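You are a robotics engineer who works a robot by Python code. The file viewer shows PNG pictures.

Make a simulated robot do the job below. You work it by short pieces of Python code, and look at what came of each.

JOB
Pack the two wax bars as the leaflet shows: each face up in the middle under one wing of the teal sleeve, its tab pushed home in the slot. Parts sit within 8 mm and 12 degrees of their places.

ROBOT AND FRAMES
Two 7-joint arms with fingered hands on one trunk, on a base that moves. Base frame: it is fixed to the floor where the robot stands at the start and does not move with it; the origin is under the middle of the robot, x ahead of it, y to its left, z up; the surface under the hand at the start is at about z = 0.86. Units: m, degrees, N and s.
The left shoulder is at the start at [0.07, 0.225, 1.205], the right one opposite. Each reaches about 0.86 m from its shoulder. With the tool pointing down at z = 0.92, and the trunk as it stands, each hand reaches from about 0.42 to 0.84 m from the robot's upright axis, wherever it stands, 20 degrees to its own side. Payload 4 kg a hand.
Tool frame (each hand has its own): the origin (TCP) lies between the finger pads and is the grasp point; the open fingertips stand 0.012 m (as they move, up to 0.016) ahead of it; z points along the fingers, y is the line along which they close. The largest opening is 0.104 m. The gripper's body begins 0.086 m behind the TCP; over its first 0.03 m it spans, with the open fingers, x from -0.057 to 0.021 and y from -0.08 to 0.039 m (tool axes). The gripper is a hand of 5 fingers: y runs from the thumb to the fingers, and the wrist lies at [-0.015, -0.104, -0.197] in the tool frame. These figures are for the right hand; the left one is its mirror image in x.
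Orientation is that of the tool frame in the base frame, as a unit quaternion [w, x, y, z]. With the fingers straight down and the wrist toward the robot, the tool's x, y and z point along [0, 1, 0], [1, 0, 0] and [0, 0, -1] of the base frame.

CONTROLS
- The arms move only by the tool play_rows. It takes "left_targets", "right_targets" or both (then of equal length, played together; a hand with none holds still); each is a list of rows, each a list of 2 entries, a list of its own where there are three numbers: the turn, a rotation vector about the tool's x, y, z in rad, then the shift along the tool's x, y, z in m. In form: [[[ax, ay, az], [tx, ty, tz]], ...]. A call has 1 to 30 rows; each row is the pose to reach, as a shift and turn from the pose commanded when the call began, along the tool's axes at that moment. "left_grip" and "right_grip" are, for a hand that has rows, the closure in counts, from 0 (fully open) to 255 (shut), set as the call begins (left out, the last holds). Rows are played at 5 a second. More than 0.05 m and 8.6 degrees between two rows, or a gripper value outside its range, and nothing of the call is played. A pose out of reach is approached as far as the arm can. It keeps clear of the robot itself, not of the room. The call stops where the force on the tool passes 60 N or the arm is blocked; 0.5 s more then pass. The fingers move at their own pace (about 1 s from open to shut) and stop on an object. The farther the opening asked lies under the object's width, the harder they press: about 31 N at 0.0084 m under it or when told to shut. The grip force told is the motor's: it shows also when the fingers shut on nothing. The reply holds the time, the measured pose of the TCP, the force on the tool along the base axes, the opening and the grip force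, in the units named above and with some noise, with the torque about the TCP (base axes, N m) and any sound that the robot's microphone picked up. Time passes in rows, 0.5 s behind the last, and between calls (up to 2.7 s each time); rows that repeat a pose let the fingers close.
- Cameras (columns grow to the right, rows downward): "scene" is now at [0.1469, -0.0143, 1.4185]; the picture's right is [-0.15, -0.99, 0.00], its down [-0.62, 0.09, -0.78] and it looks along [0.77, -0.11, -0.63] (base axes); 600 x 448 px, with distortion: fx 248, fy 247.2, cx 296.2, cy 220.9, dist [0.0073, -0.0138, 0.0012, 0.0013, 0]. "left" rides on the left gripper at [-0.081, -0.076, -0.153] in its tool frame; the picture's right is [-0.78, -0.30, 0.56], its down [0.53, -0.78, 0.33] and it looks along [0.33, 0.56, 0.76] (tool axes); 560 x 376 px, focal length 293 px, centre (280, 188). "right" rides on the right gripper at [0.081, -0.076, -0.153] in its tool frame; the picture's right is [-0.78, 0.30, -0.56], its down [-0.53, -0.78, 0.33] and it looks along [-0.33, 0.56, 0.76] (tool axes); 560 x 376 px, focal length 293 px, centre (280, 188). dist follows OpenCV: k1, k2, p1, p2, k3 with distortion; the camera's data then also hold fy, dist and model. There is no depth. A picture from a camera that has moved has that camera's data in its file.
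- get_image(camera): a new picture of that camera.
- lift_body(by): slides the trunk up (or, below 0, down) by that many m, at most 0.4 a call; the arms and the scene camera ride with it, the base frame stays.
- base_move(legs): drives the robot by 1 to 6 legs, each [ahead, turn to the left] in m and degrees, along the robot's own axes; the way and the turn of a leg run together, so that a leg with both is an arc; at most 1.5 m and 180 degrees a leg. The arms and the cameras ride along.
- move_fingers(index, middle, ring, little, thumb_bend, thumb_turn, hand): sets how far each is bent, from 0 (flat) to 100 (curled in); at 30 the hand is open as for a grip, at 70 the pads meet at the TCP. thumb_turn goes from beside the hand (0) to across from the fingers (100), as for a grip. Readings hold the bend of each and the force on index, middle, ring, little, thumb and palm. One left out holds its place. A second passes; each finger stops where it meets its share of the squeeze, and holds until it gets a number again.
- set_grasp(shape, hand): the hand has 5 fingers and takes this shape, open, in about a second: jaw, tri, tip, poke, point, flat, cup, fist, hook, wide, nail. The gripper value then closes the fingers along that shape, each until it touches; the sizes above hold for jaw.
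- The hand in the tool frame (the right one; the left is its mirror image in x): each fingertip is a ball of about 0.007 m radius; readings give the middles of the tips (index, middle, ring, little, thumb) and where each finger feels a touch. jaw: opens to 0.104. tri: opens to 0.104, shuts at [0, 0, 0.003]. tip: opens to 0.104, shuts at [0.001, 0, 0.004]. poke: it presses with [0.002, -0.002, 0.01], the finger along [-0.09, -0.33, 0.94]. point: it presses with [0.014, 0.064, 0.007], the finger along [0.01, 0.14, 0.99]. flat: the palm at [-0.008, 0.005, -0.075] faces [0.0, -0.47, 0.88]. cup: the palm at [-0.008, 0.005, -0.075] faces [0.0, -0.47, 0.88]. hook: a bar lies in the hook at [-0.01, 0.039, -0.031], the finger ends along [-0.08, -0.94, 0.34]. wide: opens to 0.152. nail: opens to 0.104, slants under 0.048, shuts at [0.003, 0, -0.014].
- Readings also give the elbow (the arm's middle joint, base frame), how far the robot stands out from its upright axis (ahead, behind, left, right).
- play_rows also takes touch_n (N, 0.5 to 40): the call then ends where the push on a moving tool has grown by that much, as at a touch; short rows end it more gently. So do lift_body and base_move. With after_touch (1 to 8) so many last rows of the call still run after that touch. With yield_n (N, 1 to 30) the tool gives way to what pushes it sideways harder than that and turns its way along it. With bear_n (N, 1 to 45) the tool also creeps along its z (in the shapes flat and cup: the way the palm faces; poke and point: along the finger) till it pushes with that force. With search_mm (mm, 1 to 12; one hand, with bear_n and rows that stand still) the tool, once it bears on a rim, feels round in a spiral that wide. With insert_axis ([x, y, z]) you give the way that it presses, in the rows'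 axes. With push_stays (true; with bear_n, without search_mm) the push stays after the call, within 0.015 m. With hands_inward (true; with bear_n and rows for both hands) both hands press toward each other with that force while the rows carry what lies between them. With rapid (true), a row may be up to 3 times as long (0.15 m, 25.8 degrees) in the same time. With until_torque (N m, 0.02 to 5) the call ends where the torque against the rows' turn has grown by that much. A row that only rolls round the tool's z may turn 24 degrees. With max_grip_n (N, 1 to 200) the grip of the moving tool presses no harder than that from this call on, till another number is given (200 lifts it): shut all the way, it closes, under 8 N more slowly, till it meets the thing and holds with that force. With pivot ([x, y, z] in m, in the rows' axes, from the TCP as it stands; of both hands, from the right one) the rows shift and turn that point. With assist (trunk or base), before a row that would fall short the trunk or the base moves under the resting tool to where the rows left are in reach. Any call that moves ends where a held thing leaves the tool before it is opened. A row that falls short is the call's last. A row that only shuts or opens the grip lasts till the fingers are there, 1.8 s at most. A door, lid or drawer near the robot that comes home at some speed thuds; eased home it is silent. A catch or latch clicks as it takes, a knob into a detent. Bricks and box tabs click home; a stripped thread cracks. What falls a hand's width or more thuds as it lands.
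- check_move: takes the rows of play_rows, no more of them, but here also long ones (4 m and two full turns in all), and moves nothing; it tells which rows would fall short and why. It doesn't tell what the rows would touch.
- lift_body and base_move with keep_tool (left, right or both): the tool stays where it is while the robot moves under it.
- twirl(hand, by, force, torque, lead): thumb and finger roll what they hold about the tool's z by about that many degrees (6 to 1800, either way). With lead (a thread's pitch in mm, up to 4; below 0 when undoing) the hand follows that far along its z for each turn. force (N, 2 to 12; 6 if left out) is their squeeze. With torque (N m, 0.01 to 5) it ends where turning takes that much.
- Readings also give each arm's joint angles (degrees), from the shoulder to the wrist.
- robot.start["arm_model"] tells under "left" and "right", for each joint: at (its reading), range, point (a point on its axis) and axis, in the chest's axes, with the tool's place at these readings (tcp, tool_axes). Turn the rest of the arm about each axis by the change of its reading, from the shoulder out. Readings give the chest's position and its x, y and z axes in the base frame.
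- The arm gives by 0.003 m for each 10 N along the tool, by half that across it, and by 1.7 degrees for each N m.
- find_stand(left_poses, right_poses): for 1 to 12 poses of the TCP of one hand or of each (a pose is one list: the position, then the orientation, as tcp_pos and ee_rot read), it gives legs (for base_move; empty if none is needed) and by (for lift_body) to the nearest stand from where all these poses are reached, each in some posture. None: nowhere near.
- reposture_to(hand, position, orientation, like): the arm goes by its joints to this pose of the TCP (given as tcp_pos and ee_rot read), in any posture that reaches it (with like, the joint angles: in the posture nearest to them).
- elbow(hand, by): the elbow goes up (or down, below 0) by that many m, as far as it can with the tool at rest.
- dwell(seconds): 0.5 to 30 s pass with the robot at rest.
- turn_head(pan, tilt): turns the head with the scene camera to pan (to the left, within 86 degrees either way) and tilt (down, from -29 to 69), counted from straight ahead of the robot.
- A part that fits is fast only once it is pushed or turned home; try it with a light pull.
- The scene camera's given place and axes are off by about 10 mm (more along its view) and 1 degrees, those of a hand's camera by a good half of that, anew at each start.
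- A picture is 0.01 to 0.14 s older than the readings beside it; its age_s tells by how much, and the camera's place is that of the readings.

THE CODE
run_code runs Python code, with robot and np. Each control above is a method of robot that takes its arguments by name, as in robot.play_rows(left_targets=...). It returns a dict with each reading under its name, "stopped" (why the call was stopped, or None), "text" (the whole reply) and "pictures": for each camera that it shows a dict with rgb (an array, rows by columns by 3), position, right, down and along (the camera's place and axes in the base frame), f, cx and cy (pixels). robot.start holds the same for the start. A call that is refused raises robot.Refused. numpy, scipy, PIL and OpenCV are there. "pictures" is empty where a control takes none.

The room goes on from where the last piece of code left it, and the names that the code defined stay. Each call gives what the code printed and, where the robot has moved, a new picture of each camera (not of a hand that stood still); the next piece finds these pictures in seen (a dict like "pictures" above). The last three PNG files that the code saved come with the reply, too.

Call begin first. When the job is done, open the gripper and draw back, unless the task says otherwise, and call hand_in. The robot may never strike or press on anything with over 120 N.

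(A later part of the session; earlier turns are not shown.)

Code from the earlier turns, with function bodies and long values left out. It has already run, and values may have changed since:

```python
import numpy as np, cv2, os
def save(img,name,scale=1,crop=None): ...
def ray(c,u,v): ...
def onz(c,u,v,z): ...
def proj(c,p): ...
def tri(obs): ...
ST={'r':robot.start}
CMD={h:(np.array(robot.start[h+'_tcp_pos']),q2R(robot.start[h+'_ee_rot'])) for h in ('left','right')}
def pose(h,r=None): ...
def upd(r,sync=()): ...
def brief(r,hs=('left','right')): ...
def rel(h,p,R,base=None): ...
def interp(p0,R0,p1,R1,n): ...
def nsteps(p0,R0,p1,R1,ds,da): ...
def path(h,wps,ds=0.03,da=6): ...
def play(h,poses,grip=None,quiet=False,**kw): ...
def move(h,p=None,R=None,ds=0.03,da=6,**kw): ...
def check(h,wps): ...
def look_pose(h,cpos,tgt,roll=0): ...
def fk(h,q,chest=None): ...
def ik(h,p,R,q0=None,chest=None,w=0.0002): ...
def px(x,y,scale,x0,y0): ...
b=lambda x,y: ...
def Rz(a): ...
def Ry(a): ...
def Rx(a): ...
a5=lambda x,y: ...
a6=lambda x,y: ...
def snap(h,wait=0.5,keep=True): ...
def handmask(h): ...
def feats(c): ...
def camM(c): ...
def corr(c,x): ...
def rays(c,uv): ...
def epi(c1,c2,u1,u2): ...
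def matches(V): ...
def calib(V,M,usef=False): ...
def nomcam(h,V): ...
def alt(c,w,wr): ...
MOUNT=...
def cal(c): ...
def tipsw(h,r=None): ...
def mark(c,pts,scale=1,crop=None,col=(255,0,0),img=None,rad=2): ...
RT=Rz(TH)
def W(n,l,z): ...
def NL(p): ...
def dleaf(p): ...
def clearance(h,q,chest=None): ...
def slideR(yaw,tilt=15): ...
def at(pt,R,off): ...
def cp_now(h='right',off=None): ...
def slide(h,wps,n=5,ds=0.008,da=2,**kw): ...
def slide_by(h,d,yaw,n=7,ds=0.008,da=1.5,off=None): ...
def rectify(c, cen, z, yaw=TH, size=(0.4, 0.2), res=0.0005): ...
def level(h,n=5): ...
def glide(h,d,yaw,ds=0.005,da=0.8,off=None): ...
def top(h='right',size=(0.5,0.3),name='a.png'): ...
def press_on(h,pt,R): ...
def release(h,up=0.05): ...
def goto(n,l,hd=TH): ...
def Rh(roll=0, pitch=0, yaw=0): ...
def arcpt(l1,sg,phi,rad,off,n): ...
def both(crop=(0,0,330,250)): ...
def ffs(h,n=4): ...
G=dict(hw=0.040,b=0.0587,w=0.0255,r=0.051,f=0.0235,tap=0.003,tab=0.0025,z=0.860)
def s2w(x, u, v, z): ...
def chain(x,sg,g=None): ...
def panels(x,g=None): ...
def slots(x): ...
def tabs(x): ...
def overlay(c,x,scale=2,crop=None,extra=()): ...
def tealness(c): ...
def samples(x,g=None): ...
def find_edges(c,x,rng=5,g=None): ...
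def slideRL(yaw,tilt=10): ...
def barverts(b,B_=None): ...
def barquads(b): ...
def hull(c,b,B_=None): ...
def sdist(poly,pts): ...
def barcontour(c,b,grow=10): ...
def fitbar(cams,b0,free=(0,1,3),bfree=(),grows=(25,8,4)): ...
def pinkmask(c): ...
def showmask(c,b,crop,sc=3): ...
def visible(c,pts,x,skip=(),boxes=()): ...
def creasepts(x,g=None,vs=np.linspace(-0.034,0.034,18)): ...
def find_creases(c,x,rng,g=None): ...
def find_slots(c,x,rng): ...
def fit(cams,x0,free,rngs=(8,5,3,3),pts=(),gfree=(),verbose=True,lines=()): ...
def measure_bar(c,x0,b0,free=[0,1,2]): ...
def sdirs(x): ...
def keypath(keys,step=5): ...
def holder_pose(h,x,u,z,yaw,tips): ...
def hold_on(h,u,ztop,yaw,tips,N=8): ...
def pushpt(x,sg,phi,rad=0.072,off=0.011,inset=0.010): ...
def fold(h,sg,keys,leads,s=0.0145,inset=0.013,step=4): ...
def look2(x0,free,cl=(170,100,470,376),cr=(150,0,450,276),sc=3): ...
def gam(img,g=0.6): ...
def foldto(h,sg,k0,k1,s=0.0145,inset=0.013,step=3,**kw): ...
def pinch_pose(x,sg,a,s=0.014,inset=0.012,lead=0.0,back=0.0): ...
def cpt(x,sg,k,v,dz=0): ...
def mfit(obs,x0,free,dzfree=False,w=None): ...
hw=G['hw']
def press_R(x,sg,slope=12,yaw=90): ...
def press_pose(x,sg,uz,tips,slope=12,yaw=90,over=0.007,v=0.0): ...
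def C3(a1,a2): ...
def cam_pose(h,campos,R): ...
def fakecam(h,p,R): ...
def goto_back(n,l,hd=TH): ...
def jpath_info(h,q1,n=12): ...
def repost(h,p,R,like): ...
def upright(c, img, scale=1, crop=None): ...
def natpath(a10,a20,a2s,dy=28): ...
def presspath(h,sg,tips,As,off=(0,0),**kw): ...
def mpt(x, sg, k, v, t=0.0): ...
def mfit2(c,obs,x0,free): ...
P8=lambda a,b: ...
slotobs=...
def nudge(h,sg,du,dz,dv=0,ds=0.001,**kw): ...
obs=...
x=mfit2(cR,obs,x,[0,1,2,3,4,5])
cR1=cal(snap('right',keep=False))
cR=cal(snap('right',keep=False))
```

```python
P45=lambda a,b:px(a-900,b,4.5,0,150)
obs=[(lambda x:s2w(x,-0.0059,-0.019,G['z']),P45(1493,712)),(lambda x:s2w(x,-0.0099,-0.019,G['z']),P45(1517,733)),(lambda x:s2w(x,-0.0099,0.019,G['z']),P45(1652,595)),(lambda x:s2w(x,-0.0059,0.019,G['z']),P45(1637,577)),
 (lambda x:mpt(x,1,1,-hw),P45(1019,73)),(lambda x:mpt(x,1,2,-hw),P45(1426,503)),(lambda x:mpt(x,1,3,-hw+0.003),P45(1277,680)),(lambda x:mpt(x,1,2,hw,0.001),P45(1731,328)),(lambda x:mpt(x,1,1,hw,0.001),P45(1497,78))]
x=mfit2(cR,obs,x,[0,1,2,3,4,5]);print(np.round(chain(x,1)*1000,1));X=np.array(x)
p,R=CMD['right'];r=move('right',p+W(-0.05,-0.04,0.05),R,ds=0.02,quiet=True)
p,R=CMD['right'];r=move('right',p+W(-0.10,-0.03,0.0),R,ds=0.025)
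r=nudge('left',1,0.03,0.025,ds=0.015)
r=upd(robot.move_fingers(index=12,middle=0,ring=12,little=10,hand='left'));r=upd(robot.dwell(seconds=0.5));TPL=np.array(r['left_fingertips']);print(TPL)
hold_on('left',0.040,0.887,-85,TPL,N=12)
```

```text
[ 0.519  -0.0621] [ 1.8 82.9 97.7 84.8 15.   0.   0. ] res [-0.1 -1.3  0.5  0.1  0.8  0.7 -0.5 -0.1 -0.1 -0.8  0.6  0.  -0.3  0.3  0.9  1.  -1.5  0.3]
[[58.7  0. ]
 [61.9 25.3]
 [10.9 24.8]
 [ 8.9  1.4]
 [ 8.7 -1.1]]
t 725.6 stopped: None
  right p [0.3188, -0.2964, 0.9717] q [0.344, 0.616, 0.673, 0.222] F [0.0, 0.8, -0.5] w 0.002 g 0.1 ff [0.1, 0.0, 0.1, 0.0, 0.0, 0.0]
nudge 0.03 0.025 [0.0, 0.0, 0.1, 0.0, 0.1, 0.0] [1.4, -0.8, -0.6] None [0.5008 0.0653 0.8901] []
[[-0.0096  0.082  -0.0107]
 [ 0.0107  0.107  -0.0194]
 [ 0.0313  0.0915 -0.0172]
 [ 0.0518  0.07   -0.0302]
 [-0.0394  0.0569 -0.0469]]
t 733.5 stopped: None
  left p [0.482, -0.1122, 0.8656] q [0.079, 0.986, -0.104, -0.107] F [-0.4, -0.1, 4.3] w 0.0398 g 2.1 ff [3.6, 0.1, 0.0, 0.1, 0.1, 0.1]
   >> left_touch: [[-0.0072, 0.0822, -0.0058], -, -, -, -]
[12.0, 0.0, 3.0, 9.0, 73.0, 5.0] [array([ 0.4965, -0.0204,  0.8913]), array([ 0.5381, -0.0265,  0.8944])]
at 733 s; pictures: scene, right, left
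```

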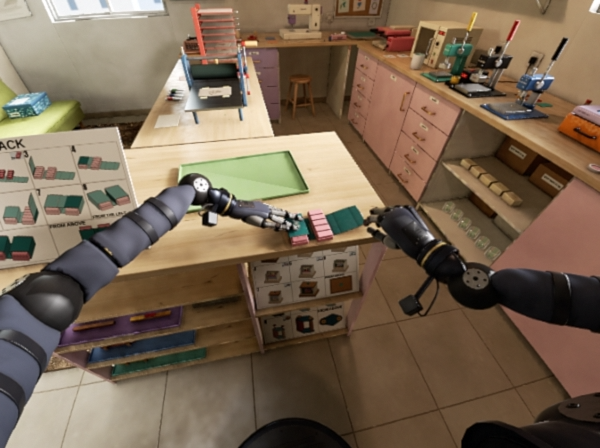

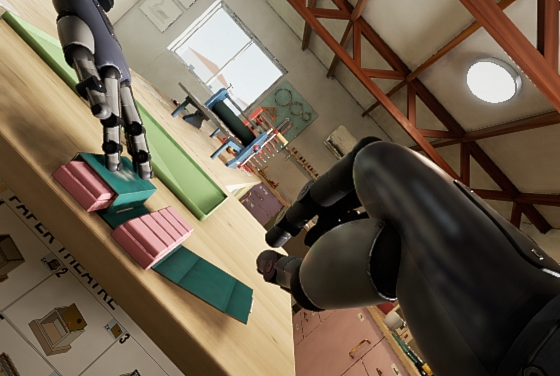

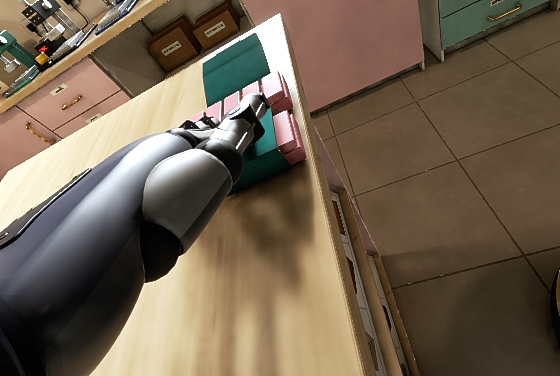

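```python
r=upd(robot.move_fingers(index=18,ring=18,hand='left'));print(r['left_bend'],r['left_finger forces'])
r=upd(robot.set_grasp(shape='flat',hand='right'))
r=upd(robot.move_fingers(index=26,middle=97,ring=97,little=97,hand='right'));r=upd(robot.dwell(seconds=1.5))
print(r['right_bend'],np.round(r['right_fingertips'],4));print(r['left_bend'],r['left_finger forces'],r.get('left_touch'))
cR=cal(snap('right',keep=False));cL=cal(snap('left',keep=False))
x=fit([cR,cL],X,[6,7,8],rngs=(10,7,5,3))
save(np.hstack([overlay(cL,x,3,(170,20,400,296)),overlay(cR,x,3,(0,100,300,376))]),'a.png')
```

```text
[13.0, 0.0, 6.0, 9.0, 73.0, 6.0] [3.9, 0.1, 1.3, 0.0, 0.1, 0.1]
[26.0, 86.0, 86.0, 76.0, 34.0, 10.0] [[ 0.0074  0.0632  0.0005]
 [-0.01   -0.0201 -0.0294]
 [-0.0235 -0.0231 -0.0316]
 [-0.042  -0.0099 -0.0173]
 [ 0.0397  0.0565 -0.0467]]
[13.0, 0.0, 6.0, 9.0, 73.0, 6.0] [3.9, 0.0, 1.3, 0.0, 0.0, 0.0] [[-0.0079, 0.0786, -0.0038], None, [0.0325, 0.0894, -0.0097], None, None]
fit [ 0.519  -0.0621] [ 1.8 82.9 97.7 84.8  7.3  9.8 -3.3] n [(88, 8, 0), (55, 4, 0)] med 0.83 {}
at 739 s; pictures: scene, right, a.png
```

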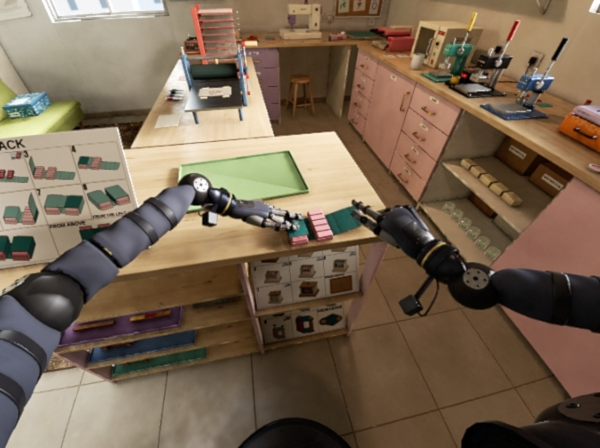

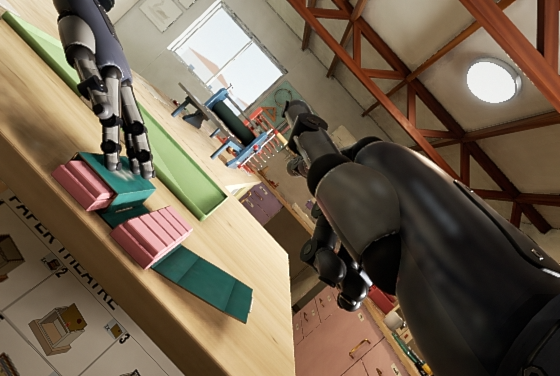

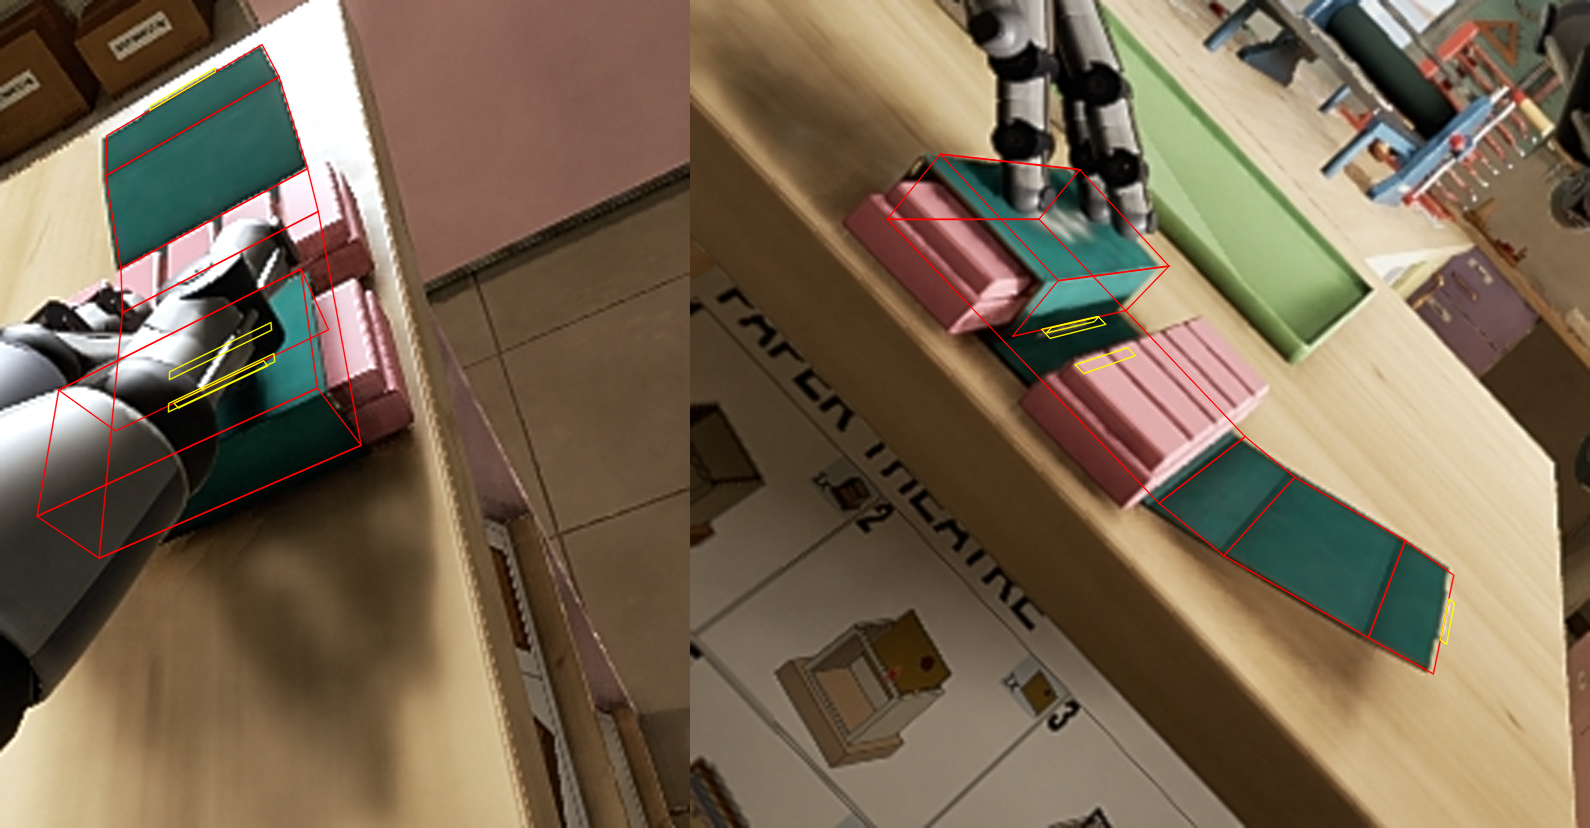

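```python
r=upd(robot.move_fingers(index=26,middle=97,ring=97,little=97,hand='right'));r=upd(robot.dwell(seconds=1.0))
print(r['right_bend'],np.round(r['right_fingertips'],4),r['right_finger forces'])
x0=X.copy();x0[6:9]=[15,0,0]
x=fit([cR,cL],x0,[0,1,2,6],rngs=(10,7,5,3))
TI=np.array(r['right_fingertips'])[0]
RP=Rh(0,40,5)
r=move('right',*at(pushpt(x,-1,x[6],rad=0.086,off=0.011,inset=-0.04)+[0,0,0.01],RP,TI),ds=0.02,da=4)
print(r['right_joint angles'],[NL(t) for t in tipsw('right')])
cR=cal(snap('right',keep=False));cL=cal(snap('left',keep=False))
x=fit([cR,cL],x,[0,1,2,6],rngs=(10,7,5,3))
save(np.hstack([overlay(cL,x,3,(170,20,400,296)),overlay(cR,x,3,(100,0,400,276))]),'a.png')
```

```text
[26.0, 97.0, 97.0, 97.0, 34.0, 18.0] [[ 0.0074  0.0632  0.0005]
 [-0.01   -0.0099 -0.0516]
 [-0.0244 -0.0127 -0.058 ]
 [-0.0399 -0.0137 -0.0631]
 [ 0.0397  0.0565 -0.0467]] [0.0, 0.0, 0.0, 0.0, 0.0, 0.0]
fit [ 0.518  -0.0602] [ 2.4 82.9 97.7 84.8 13.5  0.   0. ] n [(91, 9, 0), (56, 4, 0)] med 0.59 {}
t 743.5 stopped: None
  right p [0.306, -0.3445, 0.8301] q [0.338, 0.718, 0.551, 0.259] F [0.0, 0.0, 0.3] w 0.0434 g 0.0 ff [0.0, 0.1, 0.0, 0.0, 0.1, 0.1]
   >> left_touch: [[-0.0081, 0.08, -0.0037], -, [0.0308, 0.0883, -0.0098], -, -]
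[7.2, 70.4, -58.6, 113.9, 108.8, 51.7, -49.5] [array([ 0.4445, -0.2097,  0.8785]), array([ 0.3595, -0.2343,  0.8554]), array([ 0.354 , -0.2492,  0.8573]), array([ 0.3518, -0.2635,  0.8595]), array([ 0.4013, -0.1809,  0.9034])]
fit [ 0.5175 -0.0606] [ 2.2 82.9 97.7 84.8 14.8  0.   0. ] n [(31, 0, 0), (57, 4, 0)] med 0.2 {}
at 745 s; pictures: scene, right, a.png
```

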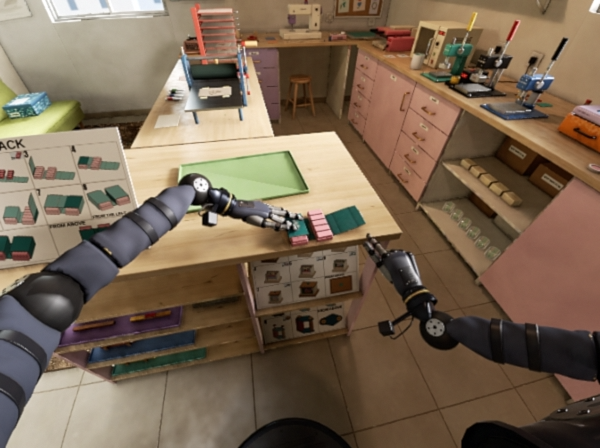

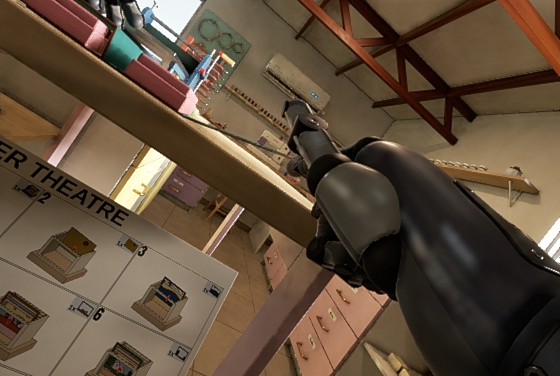

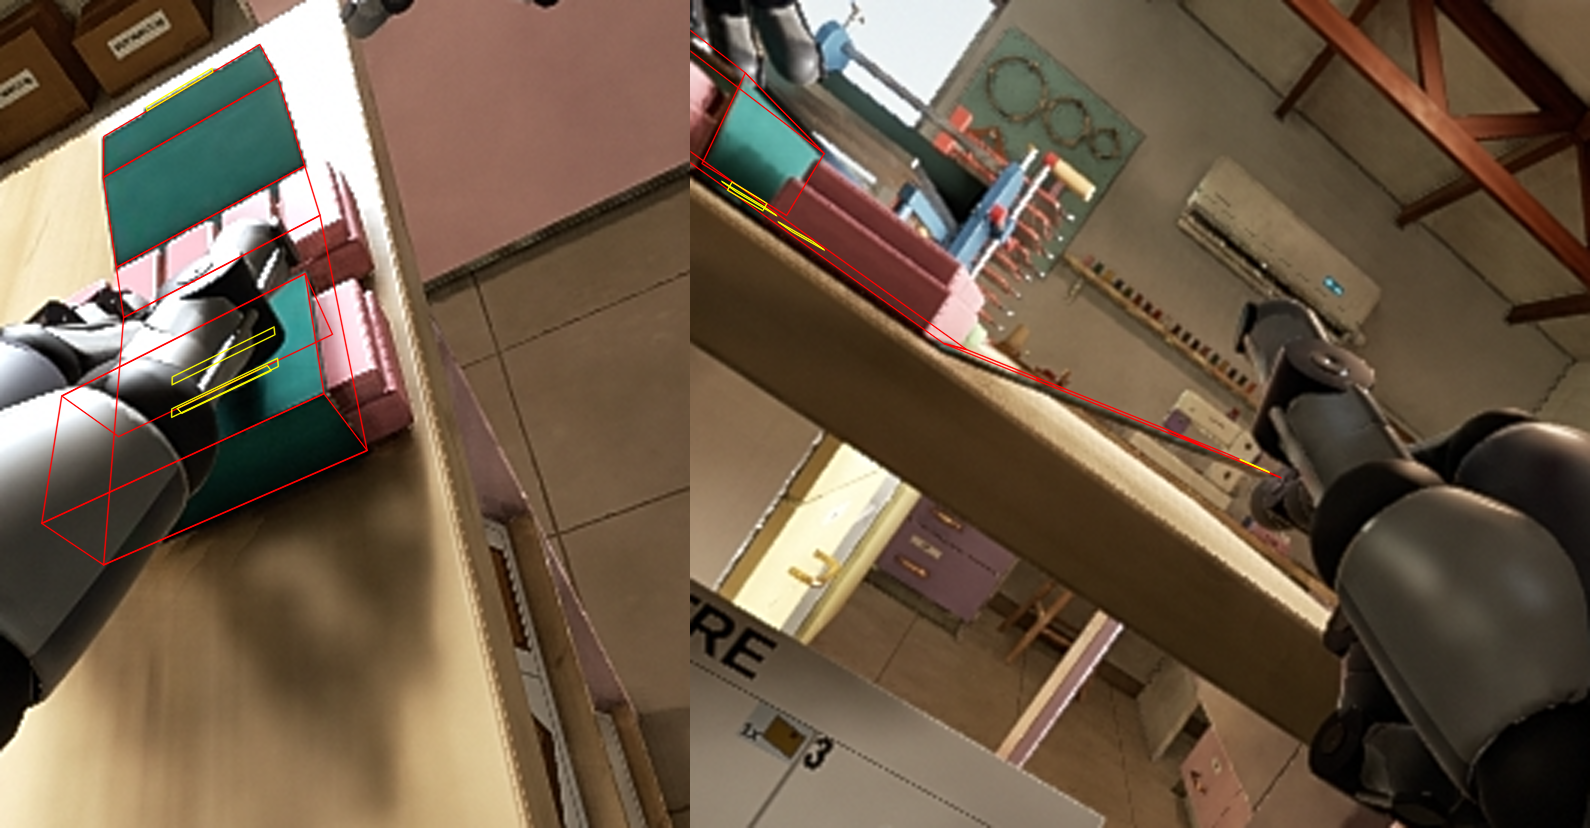

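```python
X=np.array(x,float)
r=move('right',*at(pushpt(X,-1,15,rad=0.089,off=0.0125,inset=-0.015),RP,TI),ds=0.006,touch_n=3)
r=move('right',*at(pushpt(X,-1,15,rad=0.089,off=0.0125,inset=0.007),RP,TI),ds=0.004,touch_n=3)
print(r['right_finger forces'],[NL(t) for t in tipsw('right')[[0]]])
if not r['stopped']:
    poses=[at(pushpt(X,-1,ph,rad=np.interp(ph,[15,35,60],[0.089,0.080,0.073]),off=np.interp(ph,[15,25],[0.0125,0.011]),inset=np.interp(ph,[15,27],[0.007,0.012])),Rh(0,np.interp(ph,[15,45],[40,35]),np.interp(ph,[15,45],[5,15])),TI) for ph in np.arange(18,49,3)]
    r=play('right',poses)
cR=cal(snap('right',keep=False));cL=cal(snap('left',keep=False));x0=X.copy();x0[6:9]=[40,14,0]
x=fit([cR,cL],x0,[6,7,8],rngs=(12,8,5,3))
save(np.hstack([overlay(cL,x,3,(170,0,400,276)),overlay(cR,x,3,(80,0,380,276))]),'a.png')
```

```text
t 746.1 stopped: None
  right p [0.3294, -0.3539, 0.8218] q [0.338, 0.718, 0.551, 0.259] F [-0.3, 0.5, 0.2] w 0.0434 g 0.0 ff [0.0, 0.0, 0.0, 0.0, 0.0, 0.0]
   >> left_touch: [[-0.0074, 0.0799, -0.004], -, [0.0313, 0.0884, -0.0109], -, -]
t 747.7 stopped: None
  right p [0.3505, -0.3604, 0.823] q [0.338, 0.717, 0.551, 0.259] F [0.0, 0.0, -0.3] w 0.0434 g 0.1 ff [0.0, 0.0, 0.0, 0.0, 0.1, 0.0]
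   >> left_touch: [[-0.0069, 0.0804, -0.0037], -, [0.0313, 0.0876, -0.0109], -, -]
[0.0, 0.0, 0.0, 0.0, 0.1, 0.0] [array([ 0.4917, -0.2095,  0.8714])]
t 750.4 stopped: None
  right p [0.3674, -0.3422, 0.8587] q [0.34, 0.652, 0.6, 0.316] F [-0.2, -0.7, -0.7] w 0.0418 g 0.6 ff [0.8, 0.0, 0.0, 0.0, 0.0, 0.1]
   >> left_touch: [[-0.008, 0.0786, -0.0037], -, [0.0308, 0.0857, -0.011], -, -]
   >> right_touch: [[0.0146, 0.0663, -0.0147], -, -, -, -]
fit [ 0.5175 -0.0606] [ 2.2 82.9 97.7 84.8 23.8 40.9 -8.6] n [(31, 0, 0), (51, 3, 0)] med 0.8 {}
at 751 s; pictures: scene, right, a.png
```

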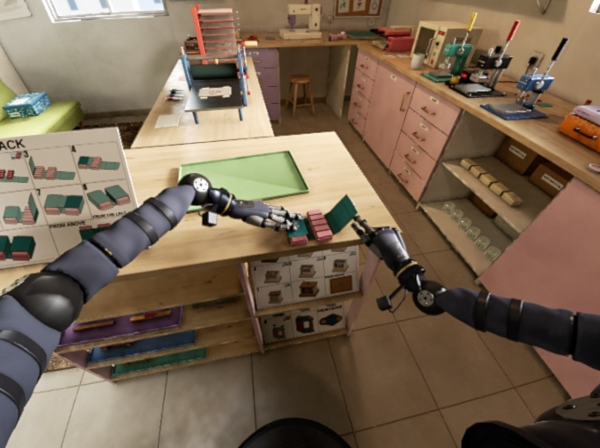

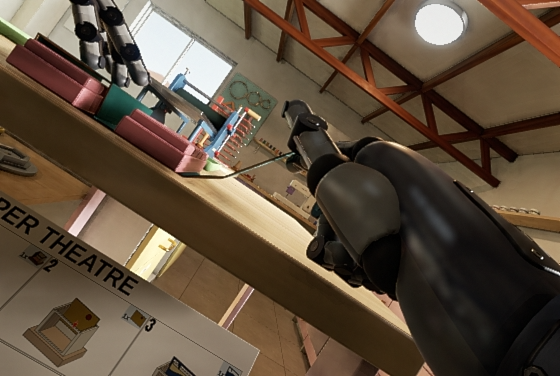

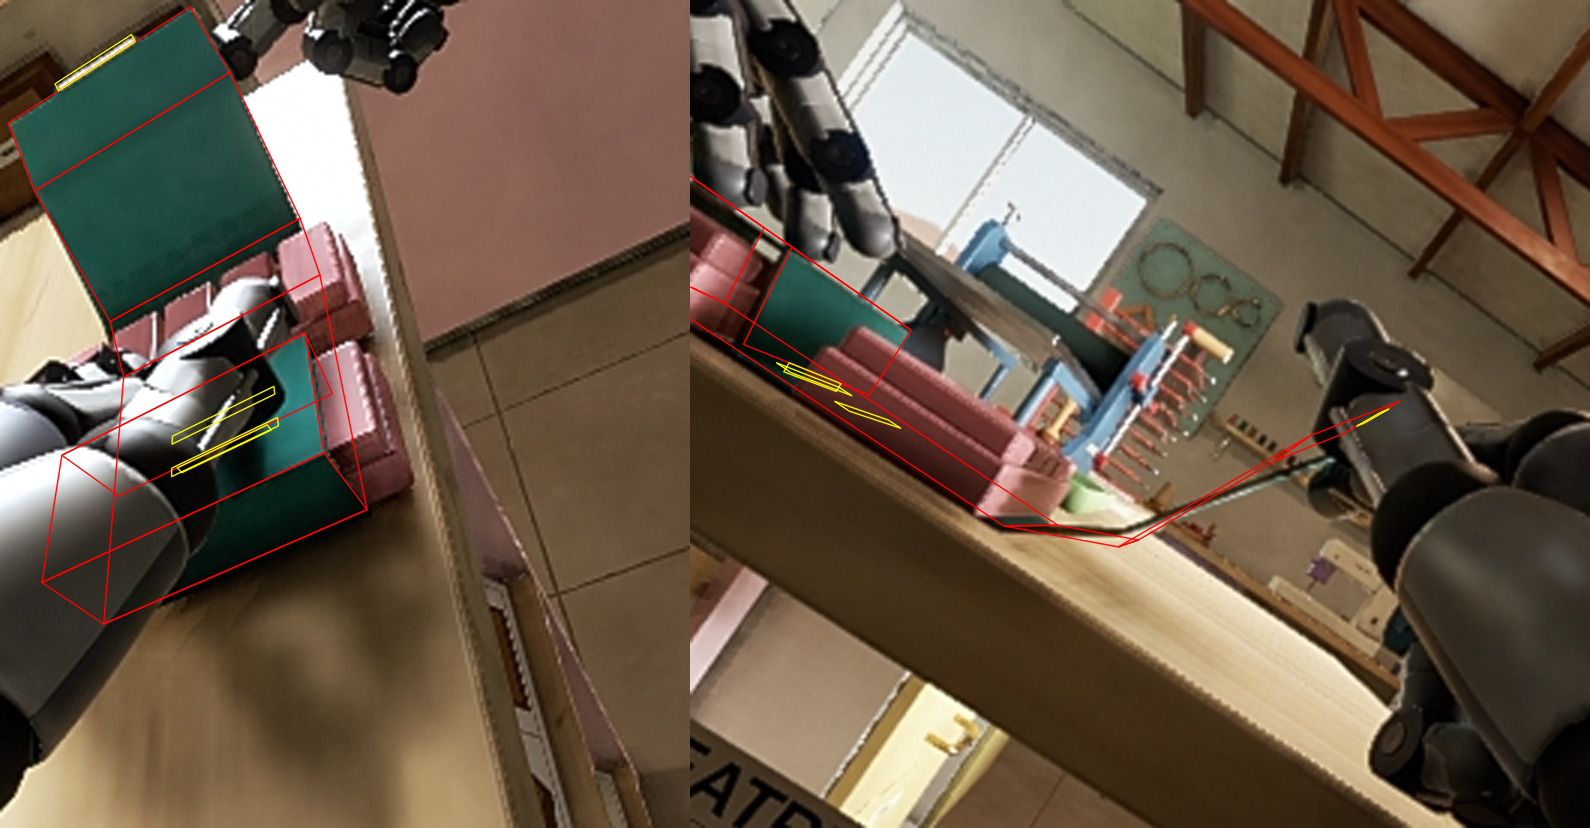

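```python
def wingpose(ph,rad,inset=0.012,off=0.011): return at(pushpt(X,-1,ph,rad=rad,off=off,inset=inset),Rh(0,35,15),TI)
r=play('right',[wingpose(ph,np.interp(ph,[48,90],[0.0764,0.074])) for ph in np.arange(51,88,3)])
cR=cal(snap('right',keep=False));cL=cal(snap('left',keep=False));x0=X.copy();x0[6:9]=[72,28,0]
x=fit([cR],x0,[6,7,8],rngs=(12,8,5,3))
save(np.hstack([overlay(cL,x,3,(120,0,350,276)),overlay(cR,x,3,(100,50,400,326))]),'a.png')
```

```text
t 754.4 stopped: None
  right p [0.3822, -0.2993, 0.8817] q [0.339, 0.652, 0.6, 0.315] F [0.0, -0.8, 0.2] w 0.0414 g 1.2 ff [0.5, 0.0, 0.1, 0.1, 0.0, 0.1]
   >> left_touch: [[-0.008, 0.0778, -0.0042], -, [0.0309, 0.0842, -0.0095], -, -]
   >> right_touch: [[0.0156, 0.0651, 0.001], -, -, -, -]
fit [ 0.5175 -0.0606] [ 2.2 82.9 97.7 84.8 36.3 69.6 -6.8] n [(80, 3, 1)] med 0.97 {}
at 755 s; pictures: scene, right, a.png
```

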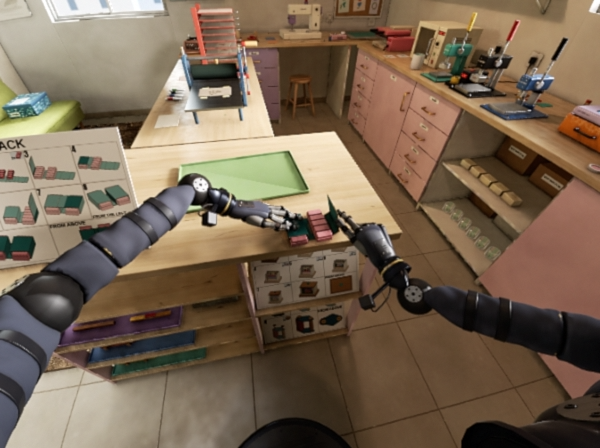

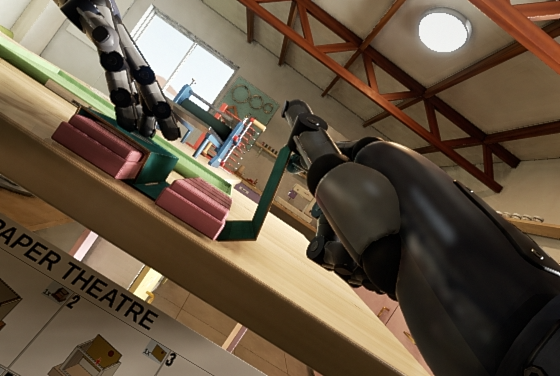

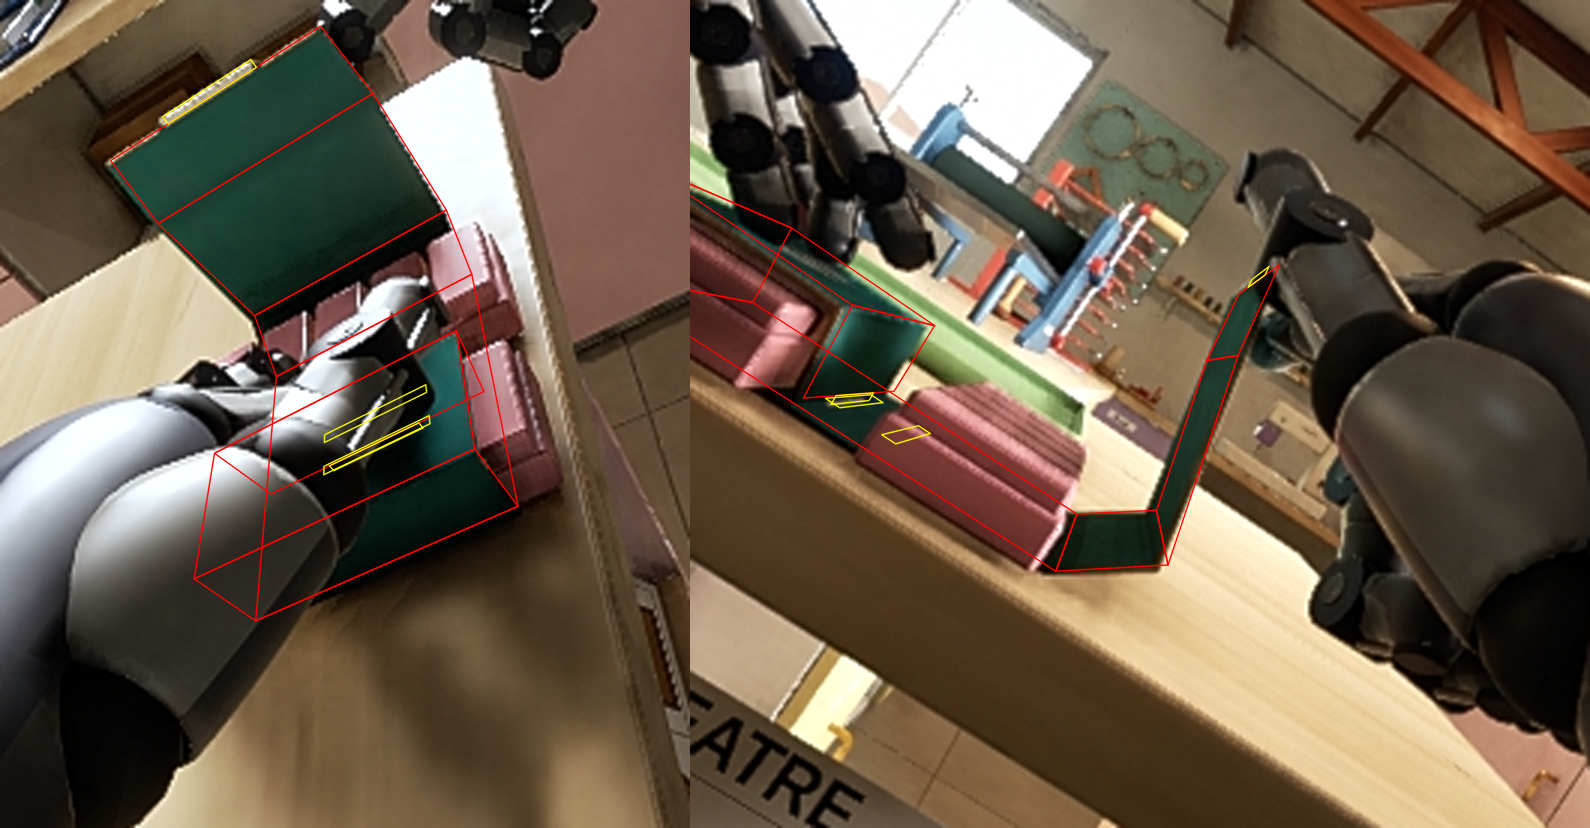

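```python
r=play('right',[wingpose(ph,0.075) for ph in np.arange(82,41,-5)])
r=move('right',*wingpose(42,0.075,inset=-0.035),ds=0.01)
cR=cal(snap('right',keep=False));cL=cal(snap('left',keep=False));x0=X.copy();x0[6:9]=[18,42,0]
x=fit([cR,cL],x0,[0,1,2,6,7,8],rngs=(14,10,7,5,3))
save(np.hstack([overlay(cL,x,3,(120,0,350,276)),overlay(cR,x,3,(80,0,380,276))]),'a.png')
```

```text
t 757.6 stopped: None
  right p [0.3662, -0.3453, 0.8493] q [0.339, 0.651, 0.602, 0.315] F [-0.8, 0.2, 0.6] w 0.0412 g 0.0 ff [0.0, 0.1, 0.2, 0.0, 0.1, 0.0]
   >> left_touch: [[-0.0076, 0.079, -0.0042], -, [0.0315, 0.0784, -0.0112], -, -]
t 759.1 stopped: None
  right p [0.3236, -0.3315, 0.849] q [0.339, 0.651, 0.602, 0.315] F [0.2, 0.0, 0.0] w 0.0412 g 0.2 ff [0.0, 0.1, 0.0, 0.0, 0.1, 0.0]
   >> left_touch: [[-0.0082, 0.0795, -0.0045], -, -, -, -]
fit [ 0.5201 -0.0583] [ 1.6 82.9 97.7 84.8 29.1 45.9  1.6] n [(76, 0, 0), (51, 3, 0)] med 0.56 {}
at 760 s; pictures: scene, right, a.png
```

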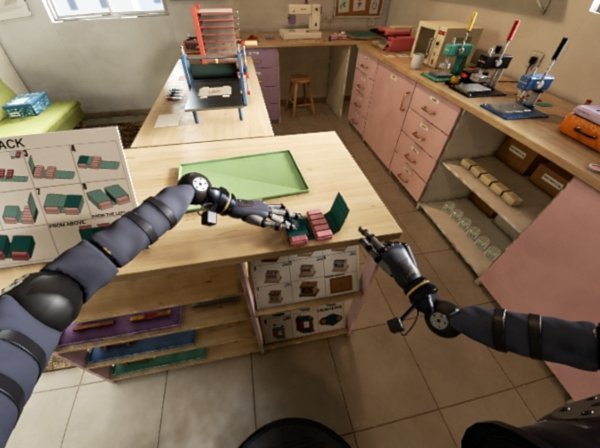

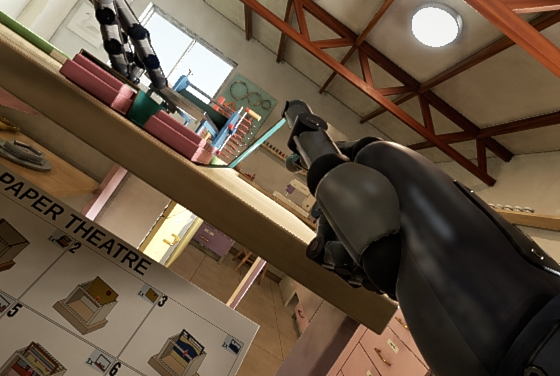

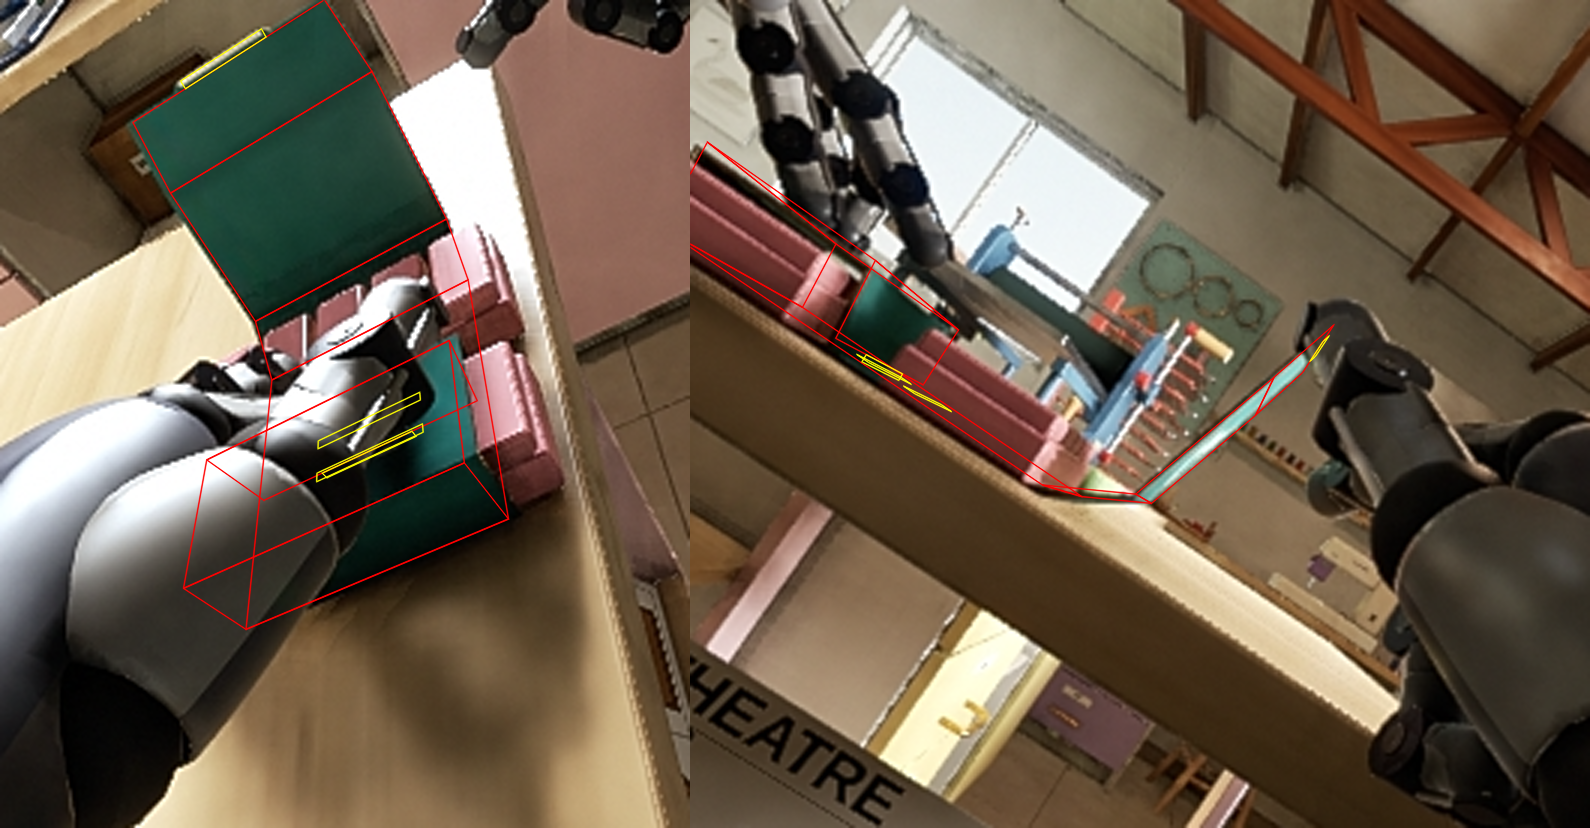

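```python
r=upd(robot.dwell(seconds=1.0));print(r['left_bend'],r['left_finger forces'],r['left_mean force'],[NL(t) for t in tipsw('left')[[0,1,2]]])
X=np.array(x,float)
q=np.array([-12,-8,-4,129,132,55,-30.])
for a in [(28,46,0),(55,48,0),(86,48,0),(75,50,30),(60,52,60),(52,55,90),(46,61,121)]:
    p,R=pinch_pose(X,-1,a,s=0.016,inset=0.014,lead=-13);q,e,ea,pts=ik('right',p,R,q0=q);print(a,np.round(q),round(e,4),round(ea,1),np.round(NL(p),3),'elbow',np.round(NL(pts[3]),2),'cam',np.round(NL(p+R@MOUNT['right'][0]),3))
pb,Rb=pinch_pose(X,-1,(28,46,0),s=0.016,inset=0.014,lead=-13,back=0.09);pb=pb+[0,0,0.03]
for like in ([-12,-8,-4,129,132,55,-30.],[5,20,-20,125,120,70,50]):
    qb,e,ea,pts=ik('right',pb,Rb,q0=like);print(np.round(qb),e,ea)
print(r['right_joint angles']);qb=ik('right',pb,Rb,q0=[-12,-8,-4,129,132,55,-30.])[0];jpath_info('right',qb)
```

```text
[14.0, 0.0, 18.0, 9.0, 73.0, 6.0] [5.1, 0.1, 0.6, 0.1, 0.0, 0.0] [0.06, -0.2, 5.49] [array([ 0.4967, -0.0166,  0.8928]), array([ 0.5222, -0.0394,  0.9038]), array([ 0.5356, -0.0076,  0.8946])]
(28, 46, 0) [  0. -10.  -6. 116. 129.  54. -29.] 0.0 0.0 [ 0.492 -0.159  0.935] elbow [ 0.01 -0.08  0.85] cam [ 0.339 -0.138  1.043]
(55, 48, 0) [  0.  -4. -17. 108. 100.  54. -24.] 0.0 0.0 [ 0.491 -0.119  0.945] elbow [ 0.   -0.11  0.85] cam [ 0.337 -0.048  1.028]
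(86, 48, 0) [  3.   4. -28.  97.  78.  59. -23.] 0.0 0.0 [ 0.49  -0.075  0.934] elbow [ 0.02 -0.15  0.85] cam [0.335 0.027 0.966]
(75, 50, 30) [  3.  11. -30.  94.  69.  58. -28.] 0.0 0.0 [ 0.49  -0.083  0.934] elbow [ 0.02 -0.19  0.85] cam [0.335 0.024 0.926]
(60, 52, 60) [  4.  19. -31.  94.  63.  55. -32.] 0.0 0.0 [ 0.491 -0.098  0.933] elbow [ 0.02 -0.23  0.86] cam [0.336 0.002 0.893]
(52, 55, 90) [  5.  28. -33.  93.  54.  51. -39.] 0.0 0.0 [ 0.491 -0.105  0.927] elbow [ 0.03 -0.28  0.88] cam [ 0.336 -0.032  0.846]
(46, 61, 121) [  6.  39. -35.  95.  44.  41. -50.] 0.0 0.0 [ 0.491 -0.111  0.918] elbow [ 0.03 -0.33  0.92] cam [ 0.338 -0.09   0.81 ]
[-13. -10. -10. 134. 129.  58. -34.] 9.904430803762769e-07 0.0002986000605486519
[  3.  29. -35. 134. 137.  91.  -2.] 5.250220339657741e-06 0.0030629301147055443
[9.9, 71.6, -58.6, 110.7, 94.0, 45.6, -35.7]
[[ 0.42 -0.2   0.85  0.46 -0.19  0.95  0.88  0.58  0.27]
 [ 0.42 -0.16  0.87  0.46 -0.17  0.97  0.9   0.53  0.23]
 [ 0.43 -0.12  0.89  0.47 -0.15  0.98  0.92  0.5   0.19]
 [ 0.43 -0.1   0.91  0.47 -0.15  1.    0.95  0.47  0.17]
 [ 0.44 -0.08  0.93  0.47 -0.15  1.01  0.98  0.46  0.17]
 [ 0.44 -0.08  0.95  0.47 -0.16  1.01  1.01  0.46  0.17]
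 [ 0.44 -0.08  0.97  0.46 -0.17  1.01  1.03  0.46  0.18]
 [ 0.44 -0.09  0.98  0.46 -0.19  1.    1.05  0.47  0.19]
 [ 0.43 -0.1   0.99  0.45 -0.21  0.99  1.07  0.49  0.21]
 [ 0.43 -0.12  0.99  0.43 -0.23  0.97  1.08  0.51  0.23]
 [ 0.42 -0.14  0.98  0.41 -0.24  0.94  1.08  0.53  0.24]
 [ 0.4  -0.16  0.97  0.38 -0.25  0.91  1.07  0.54  0.26]]
at 761 s; pictures: scene
```

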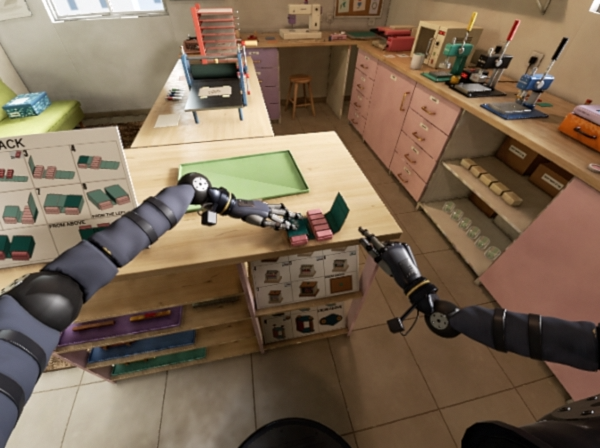

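```python
p,R=CMD['left'];piv=tipsw('left')[0];dR=RT@Ry(3)@RT.T
r=move('left',piv+dR@(p-piv),dR@R,ds=0.002,da=1)
p,R=CMD['right'];r=move('right',p+W(-0.04,-0.02,0.09),R,ds=0.025,quiet=True)
r=upd(robot.set_grasp(shape='tip',hand='right'))
r=play('right',[CMD['right']]*4,grip=212,quiet=True)
jpath_info('right',qb,7)
r=repost('right',pb,Rb,qb)
r=move('right',*pinch_pose(X,-1,(28,46,0),s=0.016,inset=0.014,lead=-13,back=0.035),ds=0.015)
print(r['right_fingertips'],r['right_joint angles'])
cR=cal(snap('right',keep=False));cL=cal(snap('left',keep=False))
x=fit([cR,cL],X,[0,1,2,6,7,8],rngs=(14,10,7,5,3))
save(np.hstack([overlay(cL,x,3,(120,0,350,276)),overlay(cR,x,3,(100,100,400,376))]),'a.png')
```

```text
t 762.2 stopped: None
  left p [0.4814, -0.1114, 0.868] q [0.08, 0.983, -0.101, -0.129] F [-0.2, 0.7, 8.2] w 0.0401 g 3.9 ff [3.6, 0.0, 4.7, 0.1, 0.0, 0.1]
   >> left_touch: [[-0.0085, 0.0789, -0.004], -, [0.0335, 0.0808, -0.013], -, -]
[[ 0.37 -0.22  0.94  0.41 -0.21  1.04  0.97  0.61  0.31]
 [ 0.39 -0.15  0.95  0.43 -0.18  1.05  0.99  0.54  0.25]
 [ 0.4  -0.11  0.98  0.44 -0.17  1.06  1.02  0.51  0.22]
 [ 0.42 -0.1   1.    0.44 -0.19  1.05  1.05  0.49  0.22]
 [ 0.42 -0.11  1.01  0.44 -0.22  1.03  1.08  0.5   0.23]
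 [ 0.42 -0.14  1.    0.42 -0.24  0.98  1.09  0.53  0.25]
 [ 0.4  -0.16  0.97  0.38 -0.25  0.91  1.07  0.54  0.26]]
t 769.9 stopped: None
  right p [0.3238, -0.2887, 0.965] q [-0.067, 0.647, -0.284, 0.705] F [-0.8, -0.4, -0.9] w 0.0166 g 0.2 ff [0.1, 0.1, 0.0, 0.0, 0.1, 0.1]
   >> left_touch: [[-0.008, 0.0787, -0.0037], -, [0.0332, 0.0804, -0.0134], -, -]
[29.6, 47.3, -66.4, 134.2, 150.9, 108.7, 21.5]
t 771.4 stopped: None
  right p [0.3765, -0.3048, 0.9345] q [-0.066, 0.646, -0.282, 0.706] F [0.7, -0.1, 0.4] w 0.0166 g 0.0 ff [0.0, 0.0, 0.0, 0.1, 0.1, 0.0]
   >> left_touch: [[-0.007, 0.0797, -0.004], -, [0.0324, 0.0804, -0.0144], -, -]
[[0.0001, 0.0152, 0.0046], [-0.0083, -0.004, -0.0463], [-0.0253, -0.0074, -0.0554], [-0.0361, -0.0077, -0.062], [-0.0007, -0.0168, 0.0029]] [20.8, 38.8, -52.1, 121.5, 146.8, 94.8, 14.9]
fit [ 0.5183 -0.0596] [ 2.2 82.9 97.7 84.8 33.7 44.5  1.7] n [(23, 1, 0), (46, 4, 0)] med 0.38 {}
at 772 s; pictures: scene, right, a.png
```

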